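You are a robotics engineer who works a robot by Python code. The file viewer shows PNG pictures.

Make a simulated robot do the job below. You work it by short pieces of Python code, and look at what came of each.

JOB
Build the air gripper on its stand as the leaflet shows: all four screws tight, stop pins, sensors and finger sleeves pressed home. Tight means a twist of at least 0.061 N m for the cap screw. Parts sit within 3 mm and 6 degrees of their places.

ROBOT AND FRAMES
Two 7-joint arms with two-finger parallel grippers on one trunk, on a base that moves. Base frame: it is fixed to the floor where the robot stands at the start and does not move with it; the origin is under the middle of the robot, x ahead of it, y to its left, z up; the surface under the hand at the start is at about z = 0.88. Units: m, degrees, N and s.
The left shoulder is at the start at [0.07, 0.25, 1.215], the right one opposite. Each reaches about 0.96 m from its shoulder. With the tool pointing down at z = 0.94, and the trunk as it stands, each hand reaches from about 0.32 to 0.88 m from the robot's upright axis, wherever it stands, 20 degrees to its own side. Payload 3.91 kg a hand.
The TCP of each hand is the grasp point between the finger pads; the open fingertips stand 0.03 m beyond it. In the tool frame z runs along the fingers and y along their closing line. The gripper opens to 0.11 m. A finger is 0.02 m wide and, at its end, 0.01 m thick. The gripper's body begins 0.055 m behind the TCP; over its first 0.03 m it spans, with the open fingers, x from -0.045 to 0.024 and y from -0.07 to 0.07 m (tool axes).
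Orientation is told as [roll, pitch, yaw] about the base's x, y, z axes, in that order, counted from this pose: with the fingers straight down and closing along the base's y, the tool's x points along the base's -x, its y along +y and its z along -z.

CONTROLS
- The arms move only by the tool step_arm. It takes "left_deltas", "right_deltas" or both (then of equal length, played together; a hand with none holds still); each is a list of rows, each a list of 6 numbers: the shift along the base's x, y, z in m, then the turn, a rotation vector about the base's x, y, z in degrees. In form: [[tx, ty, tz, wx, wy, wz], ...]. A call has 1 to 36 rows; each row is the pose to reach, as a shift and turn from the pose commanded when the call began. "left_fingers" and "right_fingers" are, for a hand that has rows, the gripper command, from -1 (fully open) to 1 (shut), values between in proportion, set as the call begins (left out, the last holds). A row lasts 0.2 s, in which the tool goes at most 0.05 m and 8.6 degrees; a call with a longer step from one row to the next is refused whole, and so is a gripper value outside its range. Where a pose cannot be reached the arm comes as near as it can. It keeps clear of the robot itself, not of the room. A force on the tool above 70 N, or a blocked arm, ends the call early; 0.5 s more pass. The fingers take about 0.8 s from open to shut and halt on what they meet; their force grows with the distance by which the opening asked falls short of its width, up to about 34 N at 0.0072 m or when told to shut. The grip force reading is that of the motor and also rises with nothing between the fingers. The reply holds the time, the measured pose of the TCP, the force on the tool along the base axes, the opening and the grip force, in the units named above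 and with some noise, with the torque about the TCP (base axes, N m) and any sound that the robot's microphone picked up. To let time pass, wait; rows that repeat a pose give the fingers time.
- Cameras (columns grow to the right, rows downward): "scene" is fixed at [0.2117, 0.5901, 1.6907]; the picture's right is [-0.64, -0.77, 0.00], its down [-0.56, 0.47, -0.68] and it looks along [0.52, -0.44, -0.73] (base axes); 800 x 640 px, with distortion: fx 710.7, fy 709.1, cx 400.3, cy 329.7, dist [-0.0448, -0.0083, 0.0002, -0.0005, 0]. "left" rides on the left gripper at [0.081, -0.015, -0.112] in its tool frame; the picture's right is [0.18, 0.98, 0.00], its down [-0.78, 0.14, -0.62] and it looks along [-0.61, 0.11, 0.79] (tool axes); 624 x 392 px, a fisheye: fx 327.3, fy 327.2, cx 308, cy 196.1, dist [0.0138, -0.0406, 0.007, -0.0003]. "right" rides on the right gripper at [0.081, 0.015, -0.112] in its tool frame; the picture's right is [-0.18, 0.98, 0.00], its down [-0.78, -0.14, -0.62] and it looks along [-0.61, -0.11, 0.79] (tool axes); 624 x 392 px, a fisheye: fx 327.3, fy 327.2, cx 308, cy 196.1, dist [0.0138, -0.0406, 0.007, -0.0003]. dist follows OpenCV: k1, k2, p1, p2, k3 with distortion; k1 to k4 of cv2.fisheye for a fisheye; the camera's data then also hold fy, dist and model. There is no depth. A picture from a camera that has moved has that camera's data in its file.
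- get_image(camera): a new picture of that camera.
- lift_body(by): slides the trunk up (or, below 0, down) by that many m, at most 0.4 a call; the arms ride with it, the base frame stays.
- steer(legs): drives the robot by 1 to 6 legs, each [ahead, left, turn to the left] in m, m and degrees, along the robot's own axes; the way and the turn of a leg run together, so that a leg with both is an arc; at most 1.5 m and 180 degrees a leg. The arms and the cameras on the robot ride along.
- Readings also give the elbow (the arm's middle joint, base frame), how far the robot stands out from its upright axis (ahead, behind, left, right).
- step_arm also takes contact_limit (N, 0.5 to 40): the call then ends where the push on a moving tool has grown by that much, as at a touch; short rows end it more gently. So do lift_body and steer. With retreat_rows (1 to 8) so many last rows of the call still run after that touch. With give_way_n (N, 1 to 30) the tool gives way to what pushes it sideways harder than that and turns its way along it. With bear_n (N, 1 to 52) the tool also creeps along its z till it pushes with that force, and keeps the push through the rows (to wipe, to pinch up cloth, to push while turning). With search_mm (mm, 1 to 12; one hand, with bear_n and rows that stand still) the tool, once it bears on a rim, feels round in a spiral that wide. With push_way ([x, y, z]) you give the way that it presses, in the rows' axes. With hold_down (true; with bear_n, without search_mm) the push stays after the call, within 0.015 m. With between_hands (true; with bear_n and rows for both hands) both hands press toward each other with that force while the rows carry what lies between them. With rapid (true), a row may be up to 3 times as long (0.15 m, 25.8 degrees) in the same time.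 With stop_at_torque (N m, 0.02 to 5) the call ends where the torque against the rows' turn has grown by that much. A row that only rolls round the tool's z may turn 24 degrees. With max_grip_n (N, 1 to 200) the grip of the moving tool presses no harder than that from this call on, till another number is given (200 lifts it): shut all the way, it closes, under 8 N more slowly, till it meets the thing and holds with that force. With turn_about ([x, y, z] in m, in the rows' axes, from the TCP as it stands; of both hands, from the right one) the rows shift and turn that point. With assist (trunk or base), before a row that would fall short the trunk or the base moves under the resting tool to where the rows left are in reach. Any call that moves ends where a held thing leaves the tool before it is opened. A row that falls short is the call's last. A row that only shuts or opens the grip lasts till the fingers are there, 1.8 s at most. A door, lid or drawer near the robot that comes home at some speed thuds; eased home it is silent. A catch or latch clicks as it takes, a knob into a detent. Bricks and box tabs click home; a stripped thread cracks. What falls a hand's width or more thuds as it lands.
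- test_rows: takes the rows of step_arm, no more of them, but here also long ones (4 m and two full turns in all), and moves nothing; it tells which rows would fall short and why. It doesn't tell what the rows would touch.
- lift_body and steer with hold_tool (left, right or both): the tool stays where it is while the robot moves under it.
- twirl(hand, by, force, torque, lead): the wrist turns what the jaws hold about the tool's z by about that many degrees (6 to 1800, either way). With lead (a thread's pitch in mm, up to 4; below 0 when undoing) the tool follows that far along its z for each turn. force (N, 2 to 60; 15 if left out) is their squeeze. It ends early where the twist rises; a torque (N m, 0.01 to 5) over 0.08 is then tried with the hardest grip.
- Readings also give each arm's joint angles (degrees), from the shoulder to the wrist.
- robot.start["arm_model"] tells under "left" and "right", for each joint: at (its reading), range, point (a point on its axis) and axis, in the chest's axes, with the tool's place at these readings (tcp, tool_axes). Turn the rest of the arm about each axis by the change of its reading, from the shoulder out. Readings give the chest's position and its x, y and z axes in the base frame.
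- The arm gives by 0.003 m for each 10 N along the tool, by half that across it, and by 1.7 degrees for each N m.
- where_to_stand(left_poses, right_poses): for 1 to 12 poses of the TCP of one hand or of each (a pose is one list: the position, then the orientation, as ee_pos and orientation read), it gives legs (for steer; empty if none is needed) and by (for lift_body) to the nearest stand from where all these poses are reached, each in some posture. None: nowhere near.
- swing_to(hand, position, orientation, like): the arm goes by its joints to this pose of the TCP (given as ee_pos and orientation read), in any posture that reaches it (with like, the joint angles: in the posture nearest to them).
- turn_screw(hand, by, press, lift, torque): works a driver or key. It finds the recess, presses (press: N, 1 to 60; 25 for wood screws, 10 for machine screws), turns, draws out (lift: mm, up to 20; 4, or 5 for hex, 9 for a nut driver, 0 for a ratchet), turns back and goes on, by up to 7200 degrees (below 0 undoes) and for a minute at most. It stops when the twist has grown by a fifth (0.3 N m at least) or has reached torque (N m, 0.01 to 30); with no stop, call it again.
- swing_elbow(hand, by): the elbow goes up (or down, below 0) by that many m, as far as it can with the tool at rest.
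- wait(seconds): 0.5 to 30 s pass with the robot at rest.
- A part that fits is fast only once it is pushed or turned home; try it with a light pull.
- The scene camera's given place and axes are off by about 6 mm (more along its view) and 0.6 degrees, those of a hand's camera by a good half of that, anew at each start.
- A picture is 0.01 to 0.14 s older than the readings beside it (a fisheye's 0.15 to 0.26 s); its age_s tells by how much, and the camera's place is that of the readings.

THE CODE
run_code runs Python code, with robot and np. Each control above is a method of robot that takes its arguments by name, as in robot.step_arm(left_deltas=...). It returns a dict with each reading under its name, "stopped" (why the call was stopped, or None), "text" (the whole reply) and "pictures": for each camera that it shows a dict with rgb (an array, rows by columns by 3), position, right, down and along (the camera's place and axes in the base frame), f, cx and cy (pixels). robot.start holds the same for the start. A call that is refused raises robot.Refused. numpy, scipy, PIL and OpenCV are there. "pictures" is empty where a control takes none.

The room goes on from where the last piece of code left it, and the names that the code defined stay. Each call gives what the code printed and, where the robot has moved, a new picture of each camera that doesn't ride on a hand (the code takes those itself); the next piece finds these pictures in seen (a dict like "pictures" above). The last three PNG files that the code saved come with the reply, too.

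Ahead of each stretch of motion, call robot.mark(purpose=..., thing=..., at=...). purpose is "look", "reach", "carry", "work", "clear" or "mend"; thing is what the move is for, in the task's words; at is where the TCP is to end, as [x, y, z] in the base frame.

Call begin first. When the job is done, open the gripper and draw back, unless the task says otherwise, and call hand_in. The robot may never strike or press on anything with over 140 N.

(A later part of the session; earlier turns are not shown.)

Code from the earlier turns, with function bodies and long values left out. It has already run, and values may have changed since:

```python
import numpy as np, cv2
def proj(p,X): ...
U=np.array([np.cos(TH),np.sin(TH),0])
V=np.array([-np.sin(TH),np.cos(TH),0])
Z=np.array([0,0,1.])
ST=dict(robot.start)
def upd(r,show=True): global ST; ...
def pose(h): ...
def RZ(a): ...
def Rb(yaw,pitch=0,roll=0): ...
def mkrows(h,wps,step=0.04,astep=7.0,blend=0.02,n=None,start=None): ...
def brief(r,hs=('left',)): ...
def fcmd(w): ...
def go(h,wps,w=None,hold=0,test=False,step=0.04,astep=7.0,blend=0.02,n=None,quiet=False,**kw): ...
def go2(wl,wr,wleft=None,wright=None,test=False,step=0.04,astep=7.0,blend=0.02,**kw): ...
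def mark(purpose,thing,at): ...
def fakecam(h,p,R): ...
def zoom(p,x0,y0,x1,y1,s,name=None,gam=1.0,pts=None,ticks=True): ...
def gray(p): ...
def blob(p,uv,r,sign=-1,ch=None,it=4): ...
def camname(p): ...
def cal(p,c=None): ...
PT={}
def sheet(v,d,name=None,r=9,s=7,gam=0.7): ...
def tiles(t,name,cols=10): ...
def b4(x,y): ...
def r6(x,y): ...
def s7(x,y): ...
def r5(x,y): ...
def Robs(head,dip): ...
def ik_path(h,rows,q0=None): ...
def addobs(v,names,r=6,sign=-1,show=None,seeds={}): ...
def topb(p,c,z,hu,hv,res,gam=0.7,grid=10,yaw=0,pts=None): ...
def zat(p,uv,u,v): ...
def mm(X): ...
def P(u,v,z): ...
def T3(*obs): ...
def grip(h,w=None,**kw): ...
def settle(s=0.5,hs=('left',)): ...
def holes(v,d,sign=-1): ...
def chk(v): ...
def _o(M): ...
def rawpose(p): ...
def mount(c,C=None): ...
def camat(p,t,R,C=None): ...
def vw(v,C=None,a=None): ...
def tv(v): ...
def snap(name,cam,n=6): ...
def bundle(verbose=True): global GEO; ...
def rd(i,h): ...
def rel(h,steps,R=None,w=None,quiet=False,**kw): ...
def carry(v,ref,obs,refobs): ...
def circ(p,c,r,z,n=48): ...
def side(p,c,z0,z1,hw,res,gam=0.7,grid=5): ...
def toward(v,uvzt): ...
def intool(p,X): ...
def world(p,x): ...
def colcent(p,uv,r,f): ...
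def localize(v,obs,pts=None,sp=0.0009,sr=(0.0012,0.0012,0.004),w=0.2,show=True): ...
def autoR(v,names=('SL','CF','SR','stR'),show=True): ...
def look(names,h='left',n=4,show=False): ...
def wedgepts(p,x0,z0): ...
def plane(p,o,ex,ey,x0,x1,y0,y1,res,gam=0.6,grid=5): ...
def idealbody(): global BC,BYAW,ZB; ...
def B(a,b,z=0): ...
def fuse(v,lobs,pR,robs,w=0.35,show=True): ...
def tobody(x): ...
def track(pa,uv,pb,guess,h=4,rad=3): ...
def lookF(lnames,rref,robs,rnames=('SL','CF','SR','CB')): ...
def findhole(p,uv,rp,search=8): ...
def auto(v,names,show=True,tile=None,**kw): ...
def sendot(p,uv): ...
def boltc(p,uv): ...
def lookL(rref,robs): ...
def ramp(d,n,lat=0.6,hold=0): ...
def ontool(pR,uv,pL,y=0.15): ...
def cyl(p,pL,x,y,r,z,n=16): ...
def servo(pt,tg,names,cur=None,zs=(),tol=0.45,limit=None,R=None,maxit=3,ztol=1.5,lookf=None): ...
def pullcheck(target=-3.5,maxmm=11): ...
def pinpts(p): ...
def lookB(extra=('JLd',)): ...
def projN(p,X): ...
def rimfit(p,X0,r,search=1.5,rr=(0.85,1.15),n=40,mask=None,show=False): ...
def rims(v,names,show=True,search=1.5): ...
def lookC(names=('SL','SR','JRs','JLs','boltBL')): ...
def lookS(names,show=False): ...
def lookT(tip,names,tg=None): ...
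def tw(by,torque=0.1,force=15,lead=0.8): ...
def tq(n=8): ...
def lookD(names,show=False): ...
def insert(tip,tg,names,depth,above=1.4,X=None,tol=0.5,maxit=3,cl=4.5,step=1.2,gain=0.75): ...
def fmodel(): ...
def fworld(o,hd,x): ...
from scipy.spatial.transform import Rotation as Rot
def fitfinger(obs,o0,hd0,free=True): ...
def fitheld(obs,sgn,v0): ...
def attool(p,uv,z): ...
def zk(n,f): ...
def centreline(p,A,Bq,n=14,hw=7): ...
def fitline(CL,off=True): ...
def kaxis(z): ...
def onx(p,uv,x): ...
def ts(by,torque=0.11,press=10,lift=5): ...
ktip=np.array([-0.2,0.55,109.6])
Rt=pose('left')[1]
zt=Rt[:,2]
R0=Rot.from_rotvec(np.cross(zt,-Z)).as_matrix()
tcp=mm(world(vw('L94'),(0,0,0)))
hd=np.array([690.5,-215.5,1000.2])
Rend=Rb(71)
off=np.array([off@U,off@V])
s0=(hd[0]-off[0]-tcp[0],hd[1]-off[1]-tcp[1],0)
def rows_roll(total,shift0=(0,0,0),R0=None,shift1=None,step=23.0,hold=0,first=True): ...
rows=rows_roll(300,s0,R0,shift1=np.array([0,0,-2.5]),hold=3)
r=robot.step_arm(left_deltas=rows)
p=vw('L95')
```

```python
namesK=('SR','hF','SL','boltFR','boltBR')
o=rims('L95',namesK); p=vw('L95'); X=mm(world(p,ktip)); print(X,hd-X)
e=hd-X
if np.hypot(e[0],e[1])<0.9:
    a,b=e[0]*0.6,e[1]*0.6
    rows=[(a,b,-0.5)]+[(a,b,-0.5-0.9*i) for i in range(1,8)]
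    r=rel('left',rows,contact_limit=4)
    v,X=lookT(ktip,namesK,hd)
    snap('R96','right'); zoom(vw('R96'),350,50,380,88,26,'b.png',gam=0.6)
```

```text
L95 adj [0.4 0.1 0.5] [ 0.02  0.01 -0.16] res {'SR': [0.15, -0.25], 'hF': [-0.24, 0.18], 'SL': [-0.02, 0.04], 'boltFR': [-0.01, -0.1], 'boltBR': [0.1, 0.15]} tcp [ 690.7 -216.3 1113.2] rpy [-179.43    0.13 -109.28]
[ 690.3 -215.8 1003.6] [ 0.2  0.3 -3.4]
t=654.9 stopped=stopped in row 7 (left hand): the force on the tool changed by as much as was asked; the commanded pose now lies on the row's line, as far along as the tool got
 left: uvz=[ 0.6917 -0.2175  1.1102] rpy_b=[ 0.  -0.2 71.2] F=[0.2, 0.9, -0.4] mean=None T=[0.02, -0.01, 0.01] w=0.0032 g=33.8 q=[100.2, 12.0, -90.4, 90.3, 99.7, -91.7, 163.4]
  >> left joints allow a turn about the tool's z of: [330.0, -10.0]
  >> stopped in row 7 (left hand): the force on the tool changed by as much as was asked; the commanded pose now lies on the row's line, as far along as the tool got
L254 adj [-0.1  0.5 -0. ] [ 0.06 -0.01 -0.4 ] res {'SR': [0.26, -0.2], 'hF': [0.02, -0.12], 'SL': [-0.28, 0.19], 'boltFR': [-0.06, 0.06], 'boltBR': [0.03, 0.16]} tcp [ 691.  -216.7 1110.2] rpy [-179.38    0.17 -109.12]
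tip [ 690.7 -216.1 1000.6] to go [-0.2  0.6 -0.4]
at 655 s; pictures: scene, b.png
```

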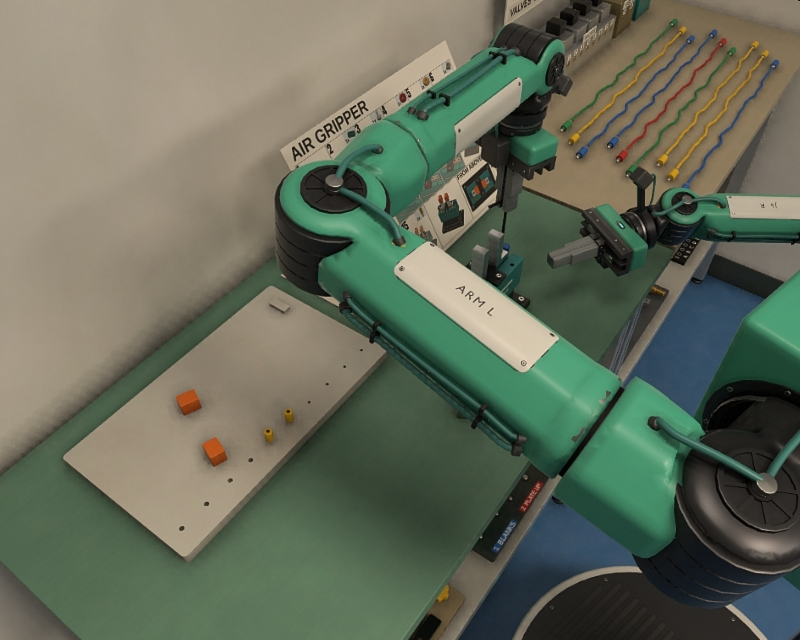

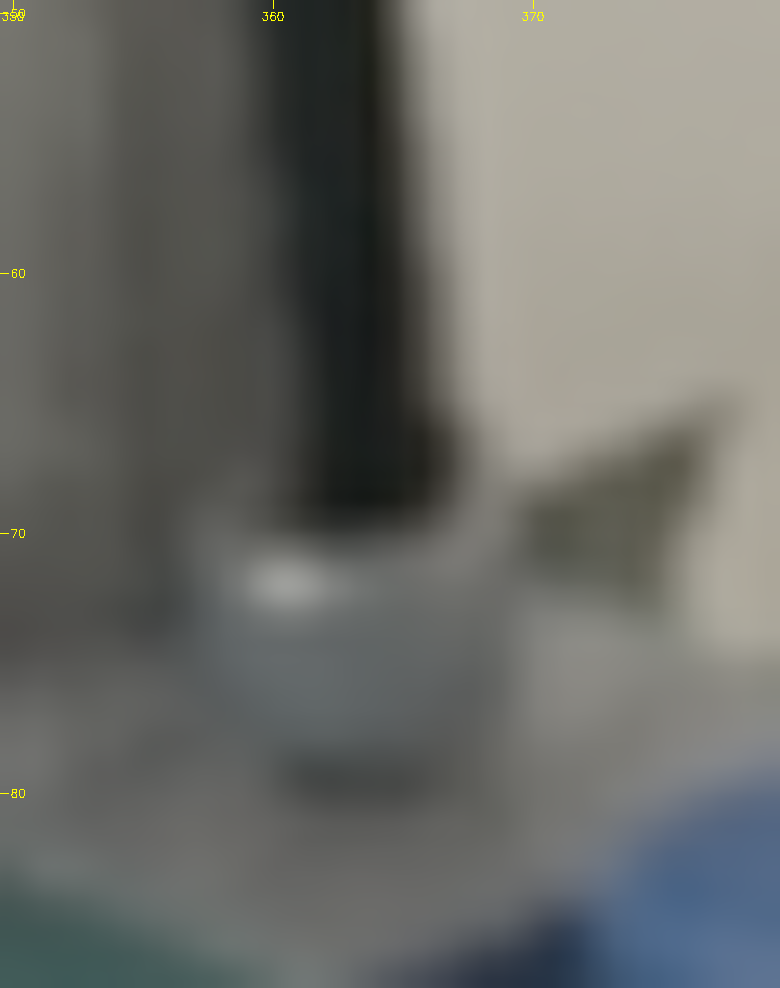

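```python
s=(-0.4,0.55,0)
rows=rows_roll(-60,s,step=5.0,hold=2); rows=[rows[0]]*2+rows
r=robot.step_arm(left_deltas=rows,bear_n=5); upd(r,show=False); brief(r)
snap('L97','left'); snap('R97','right'); p=vw('L97')
zoom(p,200,0,420,200,5,'a.png',gam=0.8,pts=[proj(p,PT[k]) for k in('SR','hF','hB','boltFR','boltBR')])
zoom(vw('R97'),350,50,380,88,26,'b.png',gam=0.6)
```

```text
t=658.5 stopped=None
 left: uvz=[ 0.6908 -0.2164  1.1101] rpy_b=[-0.4  0.3 11. ] F=[0.5, -0.3, 6.1] mean=[-0.15, -0.29, 4.4] T=[-0.02, -0.03, -0.02] w=0.0032 g=34.1 q=[96.9, 12.3, -86.4, 90.6, 96.8, -94.5, 103.7]
  >> left joints allow a turn about the tool's z of: [270.0, -70.0]
at 659 s; pictures: scene, a.png, b.png
```

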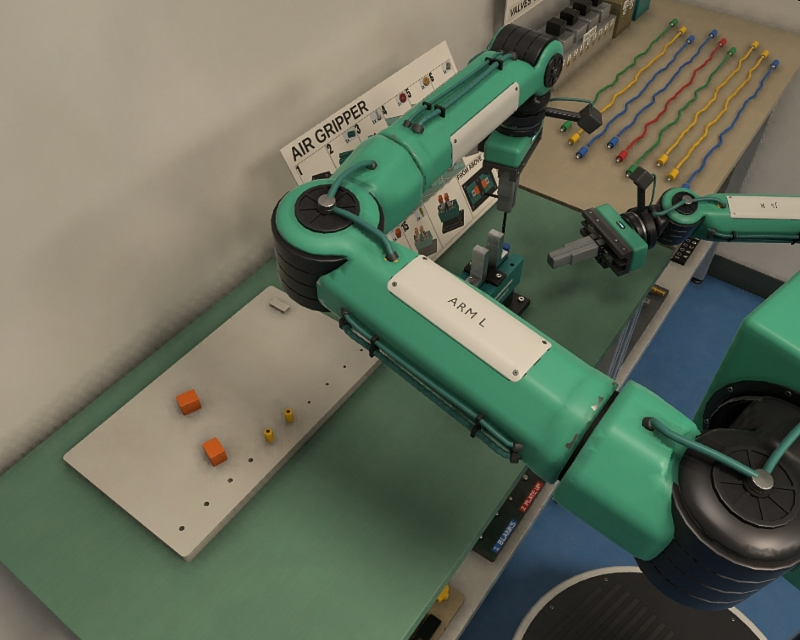

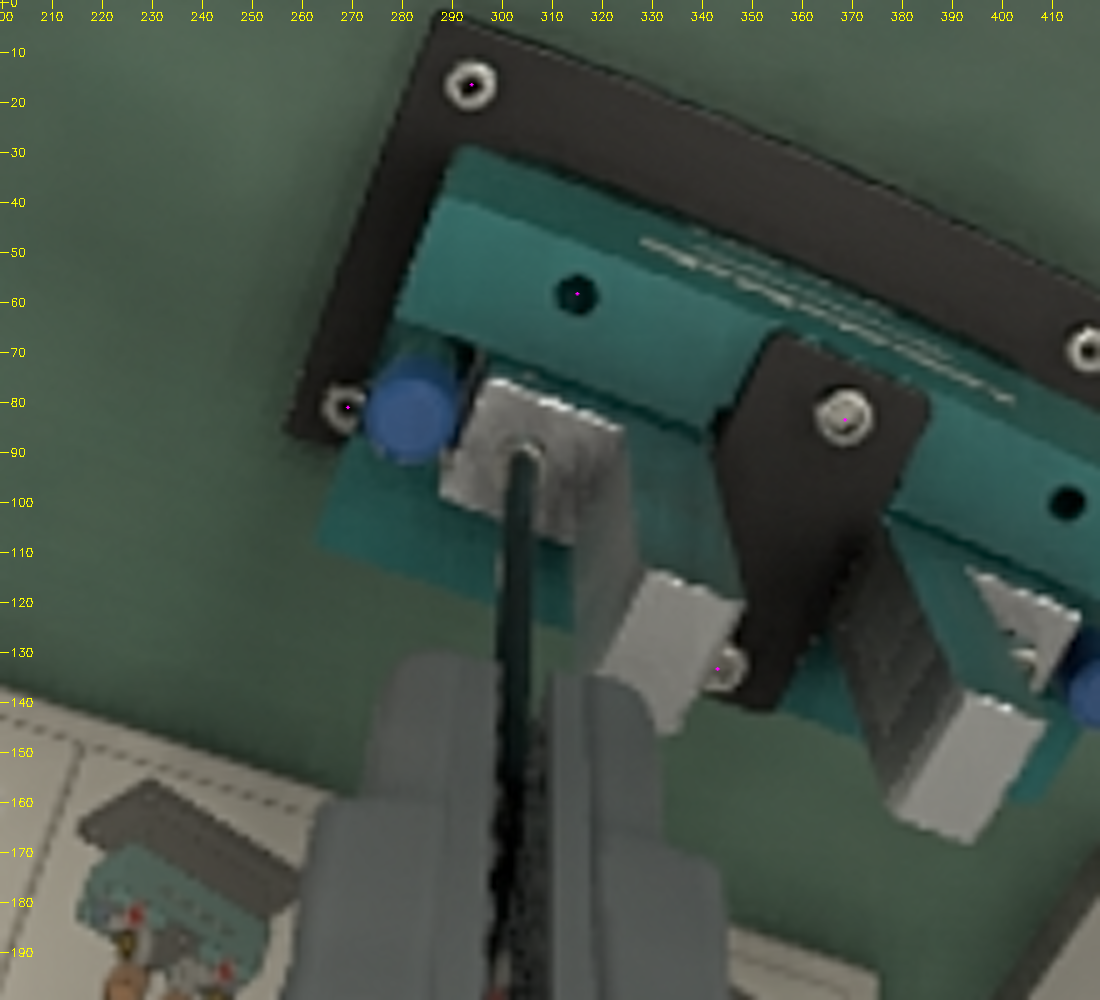

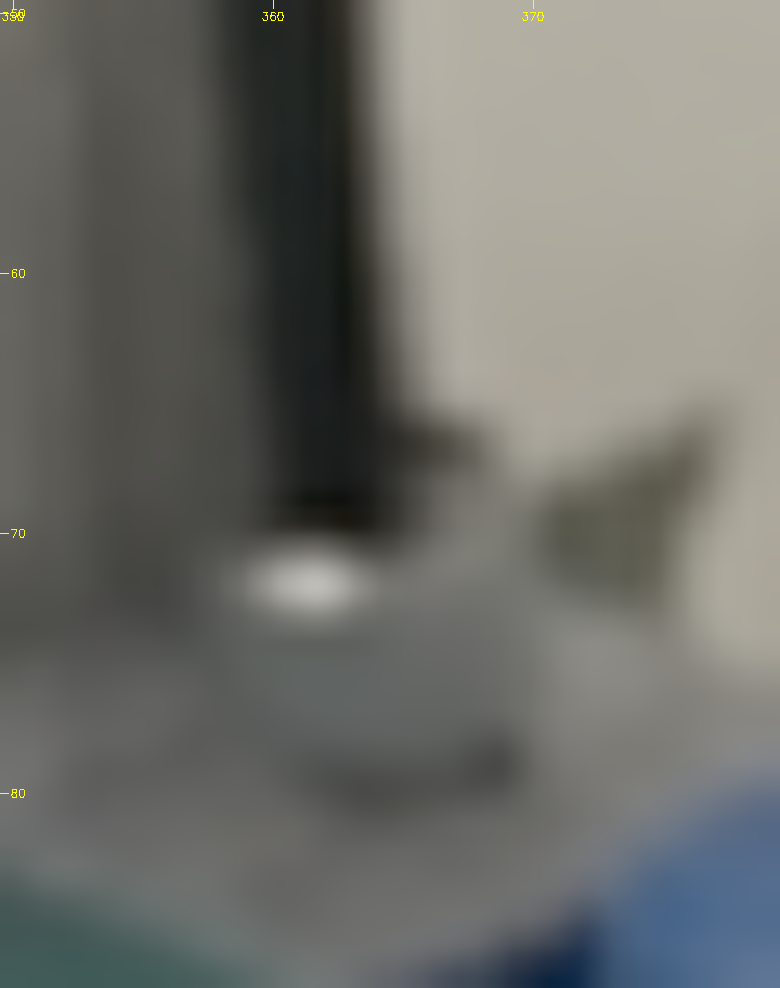

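```python
o=rims('L97',('SR','hF','SL','boltFR')); p=vw('L97'); X=mm(world(p,ktip)); print(X,hd-X)
autoR('R97',('SL','SR')); pR=vw('R97')
print(T3(('L97',(304.3,93.4)),('R97',(362.4,69.0))))
print('head',T3(('L97',(304.6,92.3)),('R97',(363.4,69.8))))
zoom(p,288,78,322,108,28,'a.png',gam=0.7,pts=list(circ(p,(690.5,-215.5),4.25,1000.2,n=20))+list(cyl(p,p,ktip[0],ktip[1],2.2,109.6,n=12)))
zoom(pR,350,56,380,84,30,'b.png',gam=0.6,pts=list(circ(pR,(690.5,-215.5),4.25,1000.2,n=20))+list(cyl(pR,p,ktip[0],ktip[1],2.2,109.6,n=12)))
```

```text
L97 adj [-0.2 -0.2  0.3] [ 0.    0.02 -0.36] res {'SR': [-0.01, -0.14], 'hF': [0.01, 0.2], 'SL': [-0.04, 0.0], 'boltFR': [0.02, -0.08]} tcp [ 690.4 -215.7 1109.9] rpy [-179.1    -0.21 -169.17]
[ 690.1 -215.8 1000.3] [ 0.4  0.3 -0.1]
R97 adj [-0.3  0.3 -1.7] [ 0.    0.01 -0.11] res {'SL': [0.21, -0.09], 'SR': [-0.16, 0.1]} tcp [ 606.5 -274.6  990.8] rpy [-178.08  -84.14   55.83]
(array([ 689.7, -215.6, 1000.9]), [[0.0, -0.0], [0.1, -0.0]])
head (array([ 689.6, -215.9, 1000.3]), [[-0.6, 0.4], [-0.7, 0.2]])
at 659 s; pictures: a.png, b.png
```

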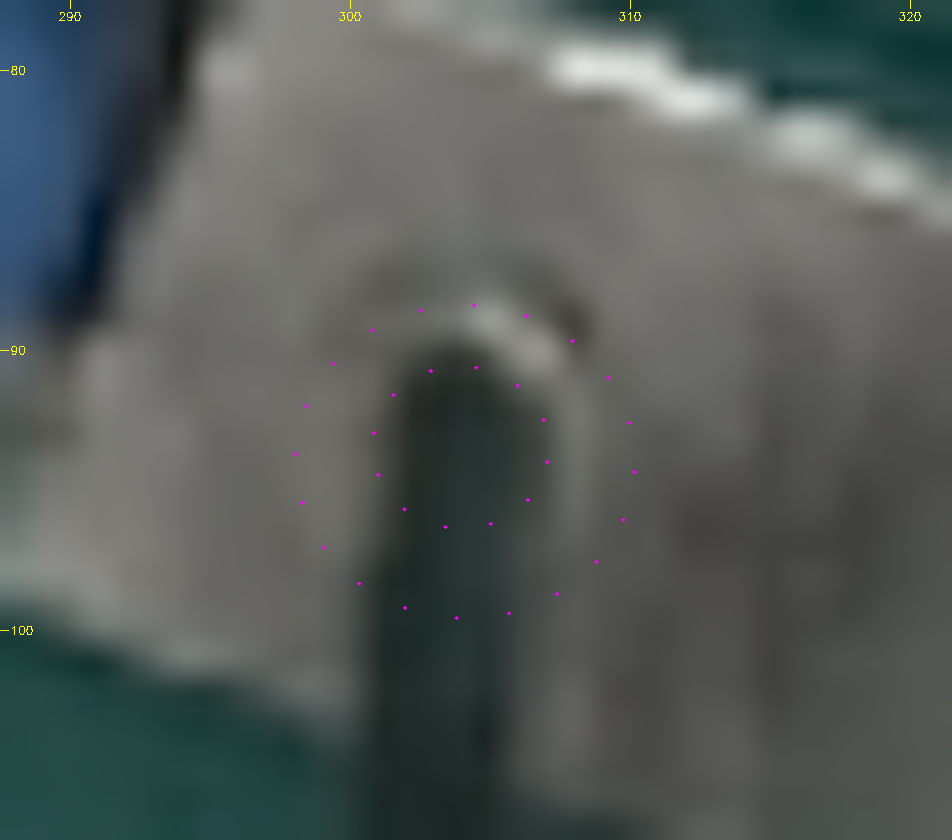

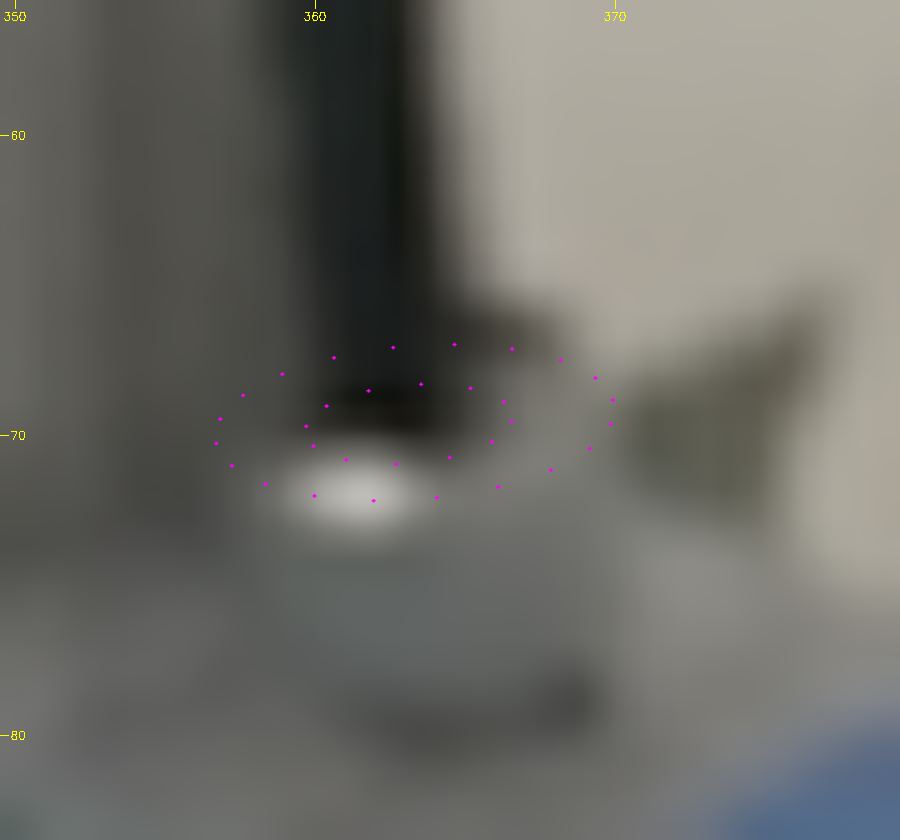

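```python
import inspect
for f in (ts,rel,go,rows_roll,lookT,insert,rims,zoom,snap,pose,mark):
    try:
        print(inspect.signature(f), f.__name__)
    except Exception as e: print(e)
print(pose('left'))
print(mm(pose('left')[0]))
print(ktip,hd,namesK)
snap('L98','left'); snap('R98','right')
from PIL import Image
Image.fromarray(vw['L98']['rgb']).resize((1248,784),Image.LANCZOS).save('a.png')
Image.fromarray(vw['R98']['rgb']).resize((1248,784),Image.LANCZOS).save('b.png')
```

```text
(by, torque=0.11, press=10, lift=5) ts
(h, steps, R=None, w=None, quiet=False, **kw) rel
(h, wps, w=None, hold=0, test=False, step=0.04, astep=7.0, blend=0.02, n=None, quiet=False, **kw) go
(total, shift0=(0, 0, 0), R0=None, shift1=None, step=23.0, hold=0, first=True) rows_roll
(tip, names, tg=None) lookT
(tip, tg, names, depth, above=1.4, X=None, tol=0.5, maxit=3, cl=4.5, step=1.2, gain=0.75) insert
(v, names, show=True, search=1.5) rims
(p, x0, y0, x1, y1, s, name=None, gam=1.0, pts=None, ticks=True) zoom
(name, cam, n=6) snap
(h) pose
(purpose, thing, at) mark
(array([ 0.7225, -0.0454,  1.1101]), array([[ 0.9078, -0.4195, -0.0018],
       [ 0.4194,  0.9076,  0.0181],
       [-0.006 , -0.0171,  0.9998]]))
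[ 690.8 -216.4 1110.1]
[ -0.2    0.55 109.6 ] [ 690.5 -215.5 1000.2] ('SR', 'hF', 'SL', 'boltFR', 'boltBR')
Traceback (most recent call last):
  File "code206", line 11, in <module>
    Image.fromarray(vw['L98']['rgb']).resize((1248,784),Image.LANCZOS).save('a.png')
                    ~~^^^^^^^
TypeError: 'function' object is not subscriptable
at 659 s; pictures: none, as the robot has not moved
```

```python
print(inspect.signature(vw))
Image.fromarray(vw('L98')['rgb']).resize((1248,784),Image.LANCZOS).save('a.png')
Image.fromarray(vw('R98')['rgb']).resize((1248,784),Image.LANCZOS).save('b.png')
import dis
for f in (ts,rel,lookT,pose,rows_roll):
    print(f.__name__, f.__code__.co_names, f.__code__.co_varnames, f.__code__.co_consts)
```

```text
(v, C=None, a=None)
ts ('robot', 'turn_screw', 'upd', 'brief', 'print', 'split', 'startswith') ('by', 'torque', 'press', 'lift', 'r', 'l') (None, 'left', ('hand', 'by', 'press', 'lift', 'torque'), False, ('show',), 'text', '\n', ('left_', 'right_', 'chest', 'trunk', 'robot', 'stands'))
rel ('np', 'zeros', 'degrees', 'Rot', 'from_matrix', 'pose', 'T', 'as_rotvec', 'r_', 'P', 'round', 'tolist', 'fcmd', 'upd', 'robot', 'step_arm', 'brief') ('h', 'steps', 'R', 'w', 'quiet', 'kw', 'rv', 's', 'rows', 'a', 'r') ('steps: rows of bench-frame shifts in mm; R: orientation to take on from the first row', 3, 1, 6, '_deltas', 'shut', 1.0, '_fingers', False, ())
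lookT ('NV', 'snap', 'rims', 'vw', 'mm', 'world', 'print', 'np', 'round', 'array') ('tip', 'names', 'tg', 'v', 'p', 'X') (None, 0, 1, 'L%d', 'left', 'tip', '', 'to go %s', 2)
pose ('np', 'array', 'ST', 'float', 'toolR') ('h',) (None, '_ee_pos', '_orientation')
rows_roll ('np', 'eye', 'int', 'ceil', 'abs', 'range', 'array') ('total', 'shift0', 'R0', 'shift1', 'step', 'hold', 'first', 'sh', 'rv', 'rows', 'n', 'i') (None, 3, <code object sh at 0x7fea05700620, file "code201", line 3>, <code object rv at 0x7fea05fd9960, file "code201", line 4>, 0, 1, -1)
at 659 s; pictures: a.png, b.png
```

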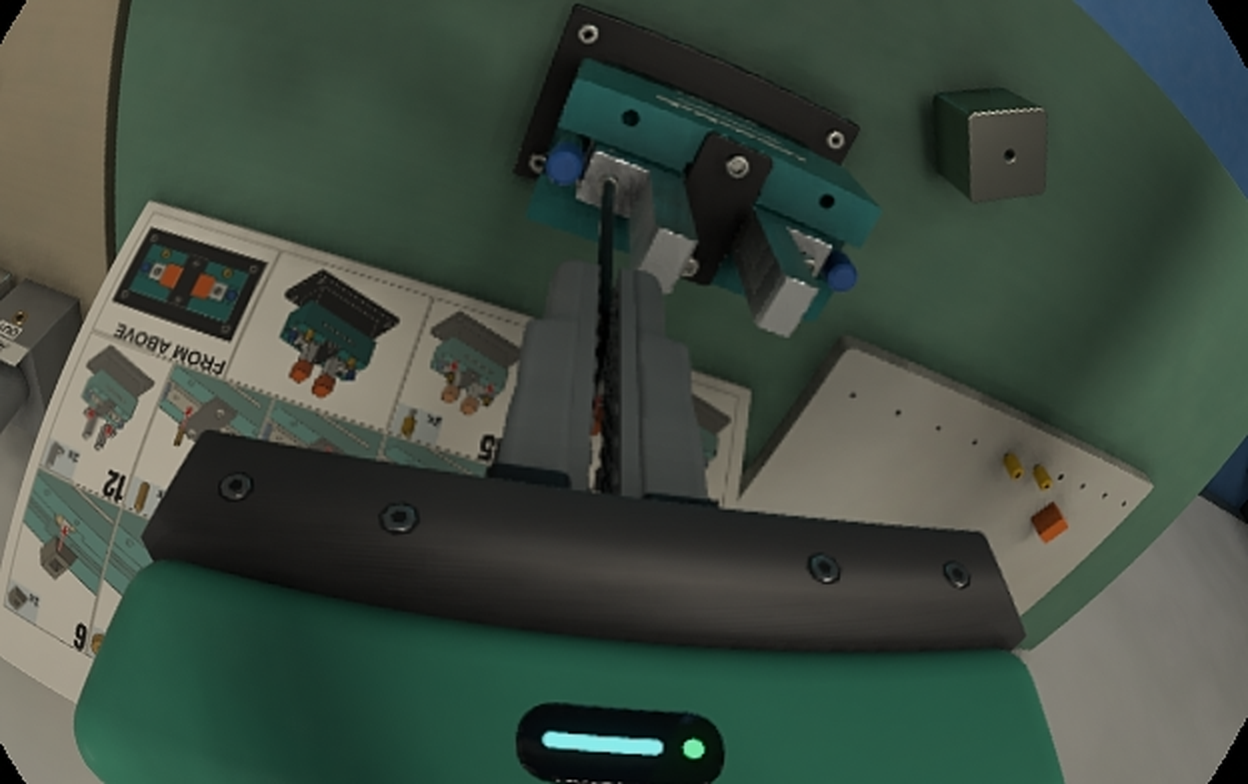

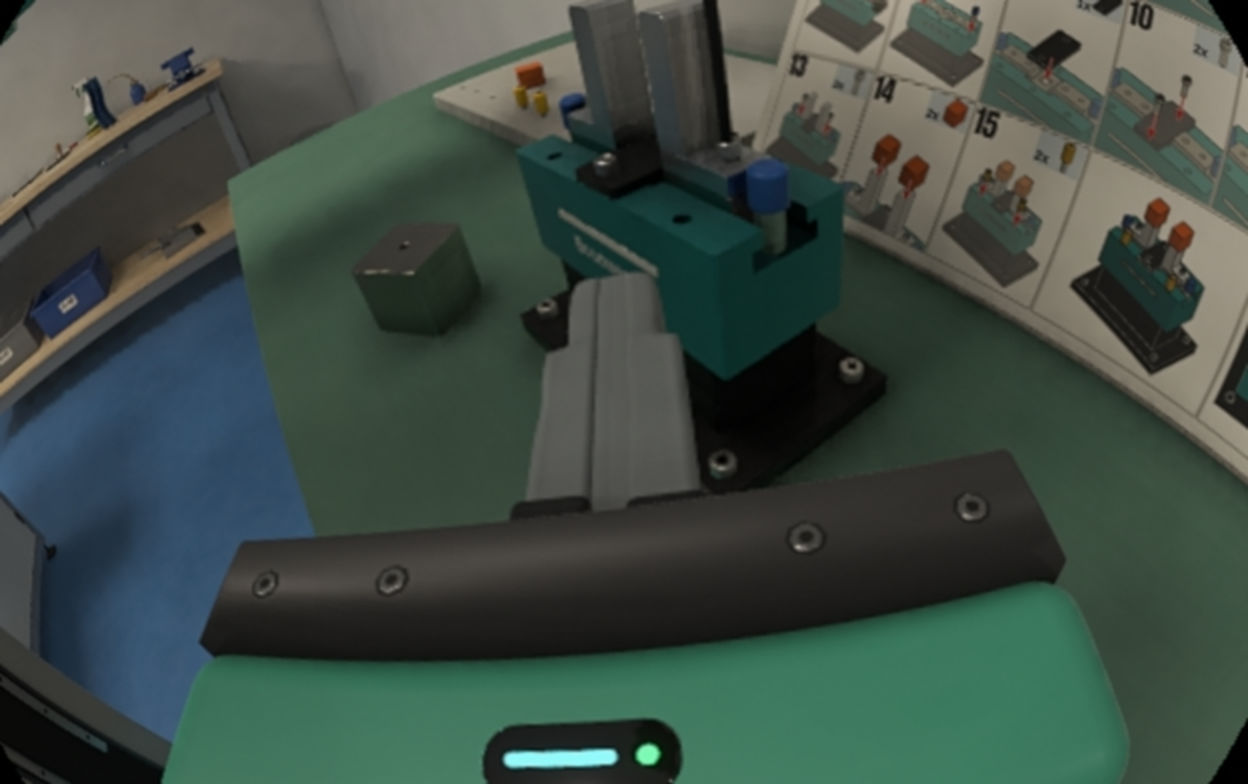

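```python
p,R=pose('left')
yaw=np.degrees(np.arctan2((R@np.array([1,0,0]))@V,(R@np.array([1,0,0]))@U))
print('yaw_b',yaw, 'Rb check', np.degrees(Rot.from_matrix(Rb(yaw)@R.T).as_rotvec()))
v,X=lookT(ktip,namesK,hd)
print(X, mm(p), {k:ST[k] for k in ST if 'left' in k})
```

```text
yaw_b 10.999480649137734 Rb check [ 0.4889 -0.1046 -0.0016]
L255 adj [-0.2 -0.2  0.4] [-0.    0.01 -0.36] res {'SR': [0.02, -0.18], 'hF': [0.01, 0.19], 'SL': [-0.05, -0.02], 'boltFR': [0.09, -0.08], 'boltBR': [-0.09, 0.08]} tcp [ 690.3 -215.7 1110.1] rpy [-179.09   -0.2  -169.17]
tip [ 690.1 -215.8 1000.5] to go [ 0.4  0.3 -0.3]
[ 690.1 -215.8 1000.5] [ 690.8 -216.4 1110.1] {'left_ee_pos': [0.7225, -0.0454, 1.1101], 'left_orientation': [-0.4, 0.3, 24.8], 'left_ft_force': [0.5, -0.3, 6.1], 'left_mean force': [-0.15, -0.29, 4.4], 'left_torque': [-0.02, -0.03, -0.02], 'left_width': 0.0032, 'left_grip_force': 34.1, 'left_joint angles': [96.9, 12.3, -86.4, 90.6, 96.8, -94.5, 103.7], 'left_elbow': [0.6267, 0.3155, 1.2688], "left joints allow a turn about the tool's z of": [270.0, -70.0], 'trunk travel left (down, up)': [-0.654, 0.286]}
at 659 s; pictures: none, as the robot has not moved
```

```python
tgt=P(690.9,-215.6,1115.3)
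mark('work','right finger screw (hex key)',tgt)
go('left',[(tgt,Rb(11))],hold=2)
v,X=lookT(ktip,namesK,hd)
```

```text
t=659.3 stopped=None
 left: uvz=[ 0.6897 -0.2141  1.1141] rpy_b=[ 0.3 -0.1 11.1] F=[-0.5, -0.3, 0.3] mean=[-0.21, 0.13, -0.15] T=[-0.01, -0.02, 0.0] w=0.0032 g=34.5 q=[97.3, 12.1, -86.4, 90.5, 97.0, -95.3, 103.8]
  >> left joints allow a turn about the tool's z of: [270.0, -70.0]
L256 adj [ 0.9 -1.8 -1.2] [ 0.01  0.01 -0.36] res {'SR': [-0.1, -0.17], 'hF': [-0.06, 0.18], 'SL': [-0.04, -0.01], 'boltFR': [0.12, 0.1], 'boltBR': [0.05, -0.13]} tcp [ 690.7 -215.2 1112.4] rpy [-179.81    0.06 -169.08]
tip [ 690.7 -213.9 1002.8] to go [-0.2 -1.6 -2.6]
at 659 s; pictures: scene
```

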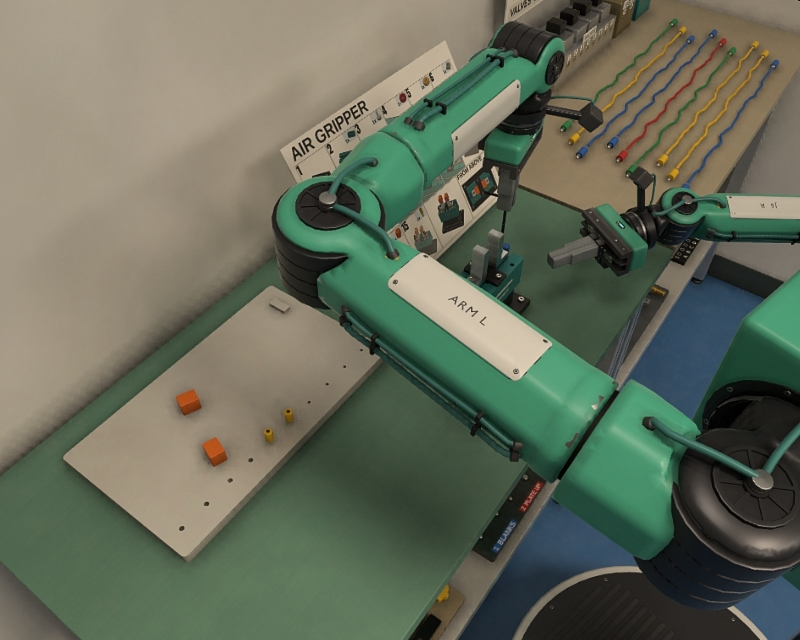

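```python
v,X=lookT(ktip,namesK,hd)
v,X=lookT(ktip,namesK,hd)
snap('R99','right')
zoom(vw('R99'),335,45,395,105,14,'b.png',gam=0.7)
zoom(vw(v),270,60,340,130,12,'a.png',gam=0.7)
```

```text
L257 adj [ 0.9 -1.8 -1.2] [ 0.01  0.01 -0.37] res {'SR': [-0.1, -0.17], 'hF': [-0.04, 0.17], 'SL': [-0.05, -0.01], 'boltFR': [0.13, 0.12], 'boltBR': [0.04, -0.13]} tcp [ 690.7 -215.2 1112.4] rpy [-179.81    0.06 -169.09]
tip [ 690.7 -213.9 1002.8] to go [-0.2 -1.6 -2.6]
L258 adj [ 0.9 -1.8 -1.1] [ 0.01  0.01 -0.35] res {'SR': [-0.1, -0.18], 'hF': [-0.06, 0.18], 'SL': [-0.04, -0.0], 'boltFR': [0.11, 0.12], 'boltBR': [0.06, -0.13]} tcp [ 690.7 -215.2 1112.4] rpy [-179.81    0.06 -169.07]
tip [ 690.7 -213.9 1002.8] to go [-0.2 -1.6 -2.6]
at 659 s; pictures: b.png, a.png
```

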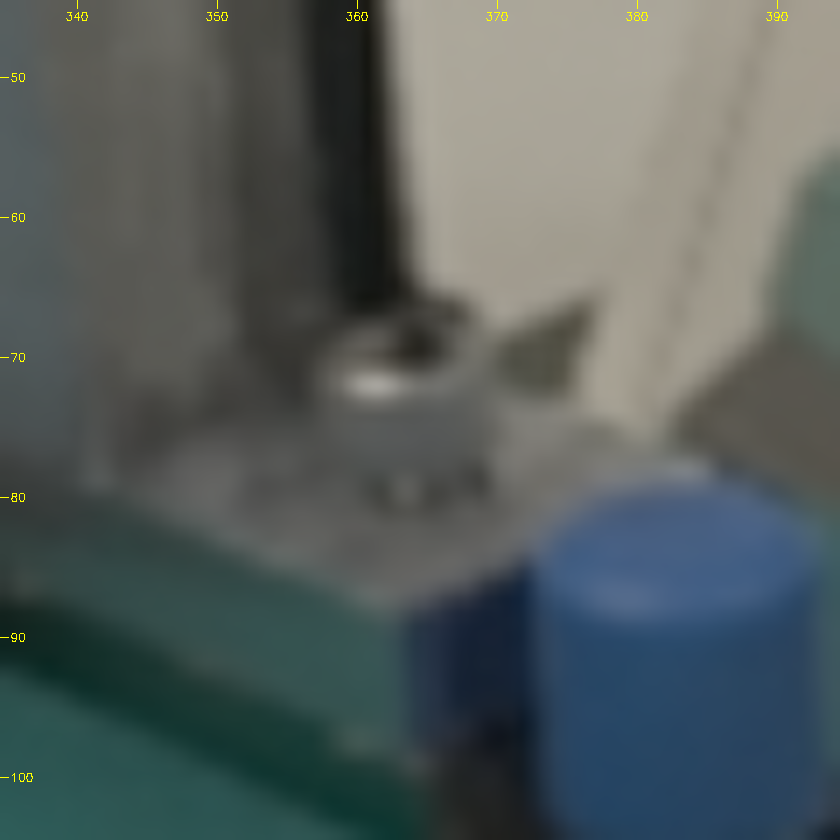

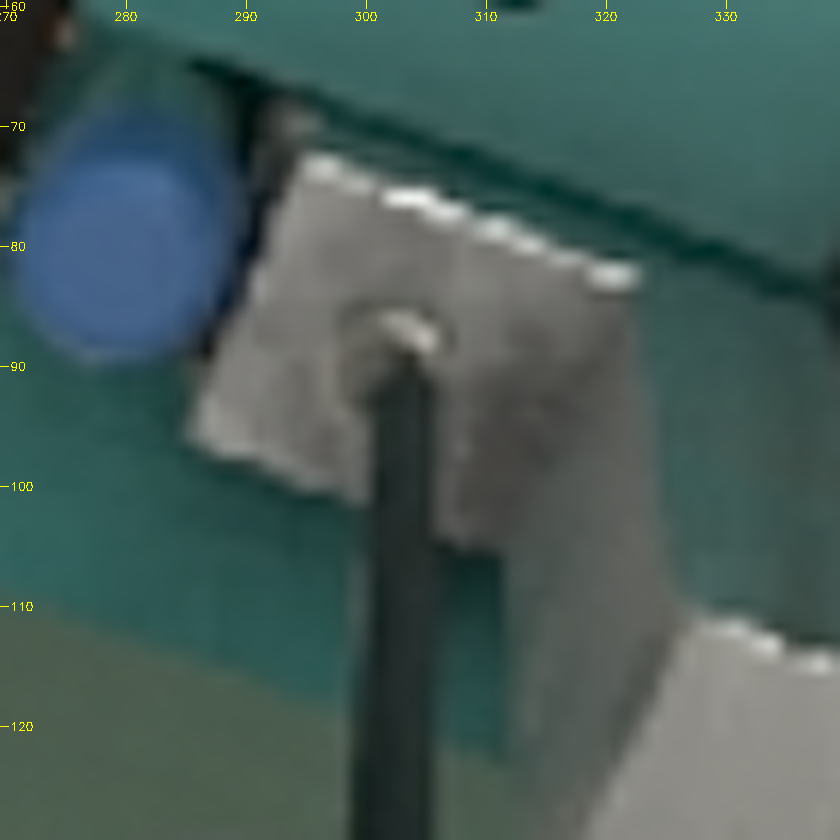

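```python
rel('left',[(-0.1,-1.4,1.5)]*3)
v,X=lookT(ktip,namesK,hd)
```

```text
t=660.0 stopped=None
 left: uvz=[ 0.6909 -0.217   1.1151] rpy_b=[ 0.5  0.  11.1] F=[-0.5, 0.1, -0.3] mean=[-0.17, -0.07, -0.23] T=[0.0, 0.01, -0.01] w=0.0032 g=34.0 q=[97.4, 11.8, -86.3, 90.1, 97.1, -95.4, 103.7]
  >> left joints allow a turn about the tool's z of: [270.0, -70.0]
L259 adj [-0.2 -0.1 -0.5] [ 0.02  0.02 -0.37] res {'SR': [-0.03, -0.14], 'hF': [-0.04, 0.17], 'SL': [-0.01, -0.01], 'boltFR': [0.08, 0.06], 'boltBR': [0.01, -0.12]} tcp [ 690.4 -216.2 1114.4] rpy [-179.75   -0.02 -169.09]
tip [ 690.2 -215.  1004.8] to go [ 0.3 -0.5 -4.6]
at 660 s; pictures: scene
```

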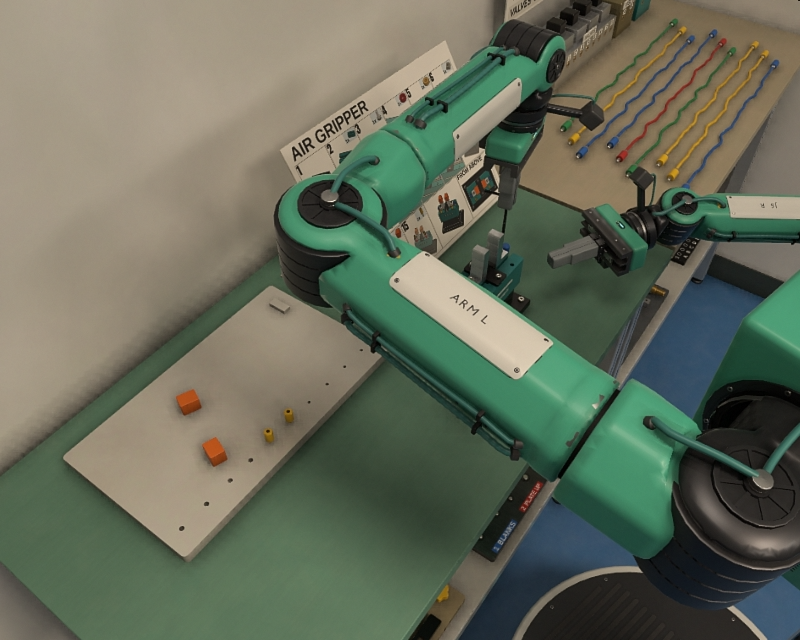

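```python
r=ts(1800)
v,X=lookT(ktip,namesK,hd)
snap('R100','right')
zoom(vw('R100'),335,45,395,105,14,'b.png',gam=0.7)
Image.fromarray(vw(v)['rgb']).resize((1248,784),Image.LANCZOS).save('a.png')
```

```text
t=727.3 stopped=None
 left: uvz=[ 0.6888 -0.2158  1.1138] rpy_b=[ -0.4  -0.3 129.9] F=[-1.1, -0.7, 0.2] mean=None T=[-0.02, -0.04, 0.03] w=0.0032 g=34.1 q=[88.9, 10.5, -75.8, 90.3, 88.8, -104.4, -136.8]
  >> turned: 131.0
['time: 727.3', 'turned: 131.0']
L260 adj [1.2 0.4 1.4] [ 0.06 -0.06  0.11] res {'SR': [0.02, -0.98], 'hF': [0.77, 1.75], 'SL': [-1.19, 0.12], 'boltFR': [-0.63, -0.54], 'boltBR': [0.32, 0.19]} tcp [ 689.7 -215.4 1114.3] rpy [-178.99    0.39  -49.92]
tip [ 689.4 -214.6 1004.7] to go [ 1.1 -0.9 -4.5]
at 727 s; pictures: scene, b.png, a.png
```

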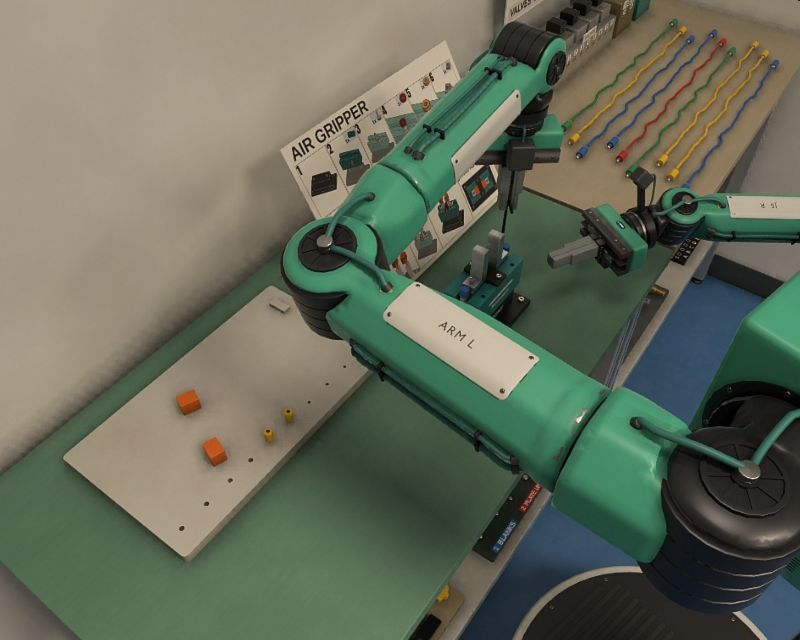

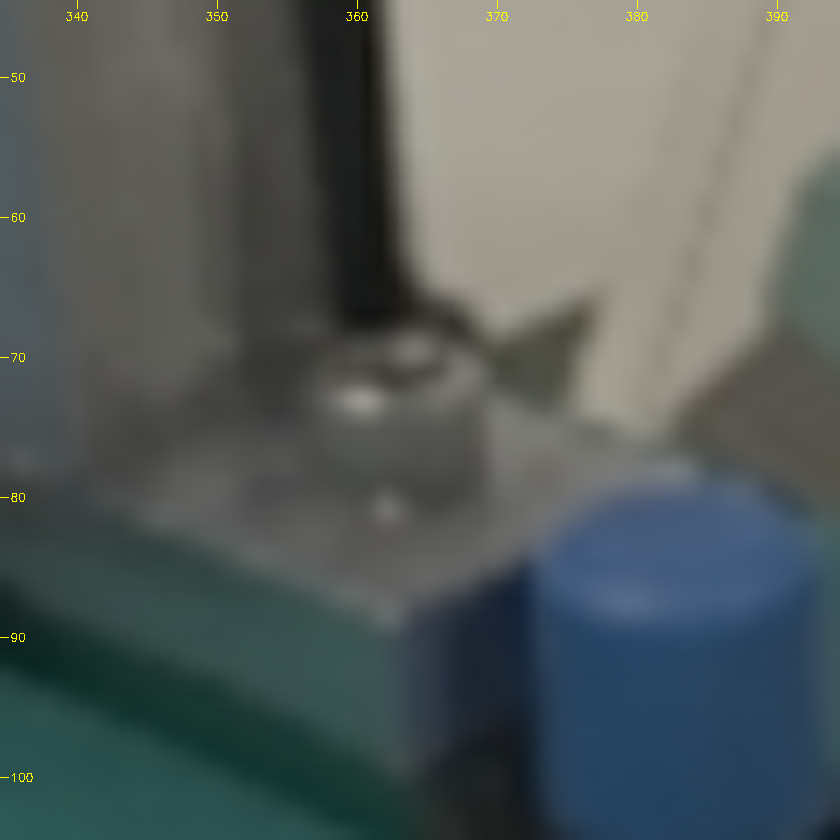

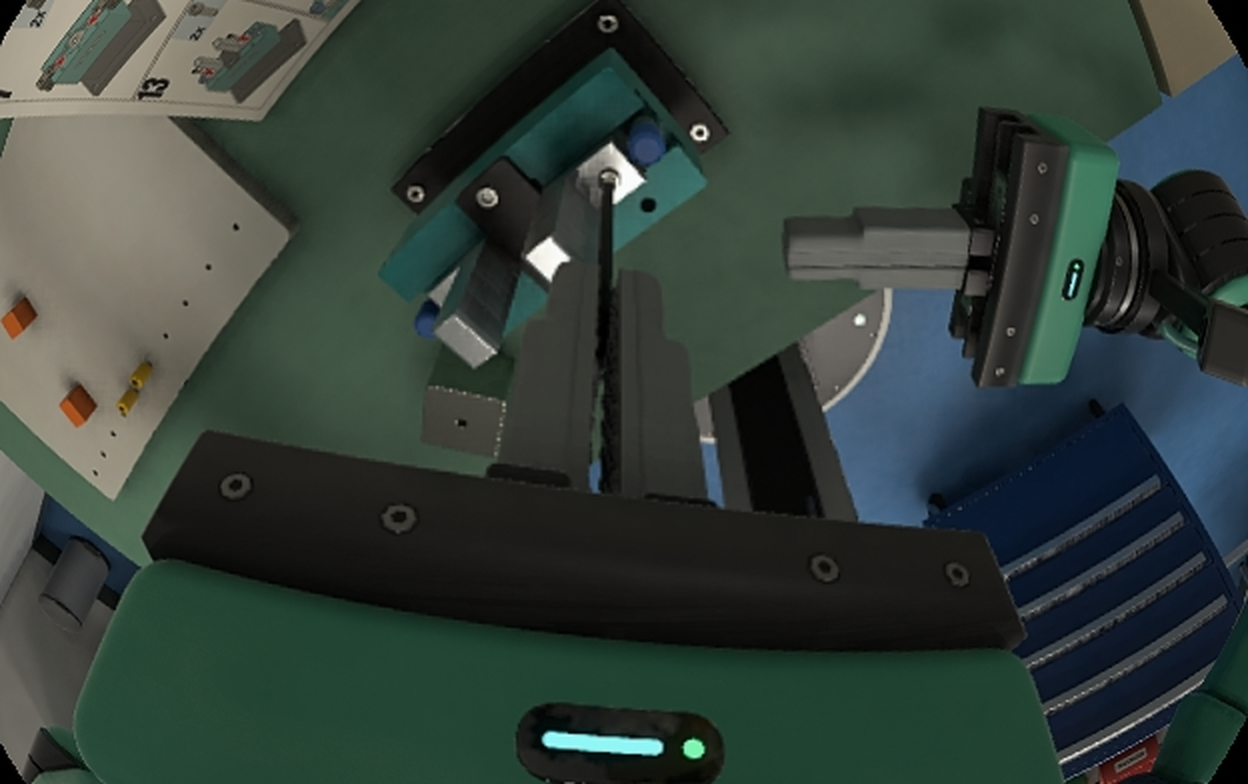

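```python
print(r['text'])
print({k:v for k,v in r.items() if k not in ('text','pictures') and not k.startswith(('left','right'))})
a=zoom(vw('R99'),345,55,385,95,18,None,gam=0.7)
pts=[proj(vw('R100'),P(690.5,-215.5,z)) for z in (993.4,998.4,1000.2)]
print(pts)
```

```text
time: 727.3
left_ee_pos: [0.7204, -0.0453, 1.1138]
left_orientation: [-0.4, -0.3, 143.7]
left_ft_force: [-1.1, -0.7, 0.2]
left_torque: [-0.02, -0.04, 0.03]
left_width: 0.0032
left_grip_force: 34.1
left_joint angles: [88.9, 10.5, -75.8, 90.3, 88.8, -104.4, -136.8]
left_elbow: [0.6311, 0.3026, 1.2162]
right_ee_pos: [0.6548, -0.1225, 0.9928]
right_orientation: [0.7, 84.0, -108.3]
right_ft_force: [-0.2, -0.3, 0.3]
right_torque: [-0.02, -0.02, -0.02]
right_width: 0.0
right_grip_force: 26.2
right_joint angles: [24.6, 56.9, -46.7, 121.5, -55.5, 21.5, -69.9]
right_elbow: [0.3426, -0.5761, 1.0131]
trunk travel left (down, up): [-0.653, 0.287]
robot x, y, heading: [0.1658, -0.0004, -0.1]
stands out: [0.656, 0.29, 0.373, 0.663]
chest position: [0.1697, -0.0012, 1.218]
chest axes: [[1.0, 0.0002, -0.0036], [-0.0001, 1.0, 0.0013], [0.0036, -0.0013, 1.0]]
turned: 131.0
{'stopped': None, 'time': 727.3, 'trunk travel left (down, up)': [-0.653, 0.287], 'robot x, y, heading': [0.1658, -0.0004, -0.1], 'stands out': [0.656, 0.29, 0.373, 0.663], 'chest position': [0.1697, -0.0012, 1.218], 'chest axes': [[1.0, 0.0002, -0.0036], [-0.0001, 1.0, 0.0013], [0.0036, -0.0013, 1.0]], 'turned': 131.0}
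[array([363.8995,  81.4089]), array([363.1657,  74.4997]), array([362.8929,  71.9811])]
at 727 s; pictures: none, as the robot has not moved
```

```python
snap('L101','left',n=10)
rims('L101',('SR','hB','boltFR','boltBR','boltBL'))
p=vw('L101')
print('tip',mm(world(p,ktip)))
pts=[proj(p,P(690.5,-215.5,1000.0)),proj(p,world(p,ktip))]
print(pts)
zoom(p,285,70,325,110,20,'a.png',gam=0.8,pts=pts)
snap('R101','right',n=16)
autoR('R101',('SL','SR'))
pr=vw('R101')
pts=[proj(pr,P(690.5,-215.5,z)) for z in (993.4,998.4,1000.2)]+[proj(pr,world(p,ktip))]
print(pts)
zoom(pr,345,52,385,92,20,'b.png',gam=0.7,pts=pts)
```

```text
L101 adj [ 1.1  0.6 -1.4] [ 0.03 -0.03 -0.17] res {'SR': [0.27, 0.07], 'hB': [-0.11, -0.11], 'boltFR': [-0.29, -0.16], 'boltBR': [0.01, 0.32], 'boltBL': [0.02, -0.09]} tcp [ 689.7 -215.2 1111.5] rpy [-179.03    0.39  -50.2 ]
tip [ 689.3 -214.4 1001.9]
[array([304.0793,  90.3957]), array([303.9596,  93.485 ])]
R101 adj [-0.2  0.7 -1.6] [-0.01  0.01 -0.11] res {'SL': [0.25, -0.02], 'SR': [-0.19, 0.04]} tcp [ 606.7 -274.4  990.8] rpy [-178.02  -84.13   55.78]
[array([364.3373,  79.2915]), array([363.5997,  72.3311]), array([363.3253,  69.7941]), array([360.4581,  67.6402])]
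at 727 s; pictures: a.png, b.png
```

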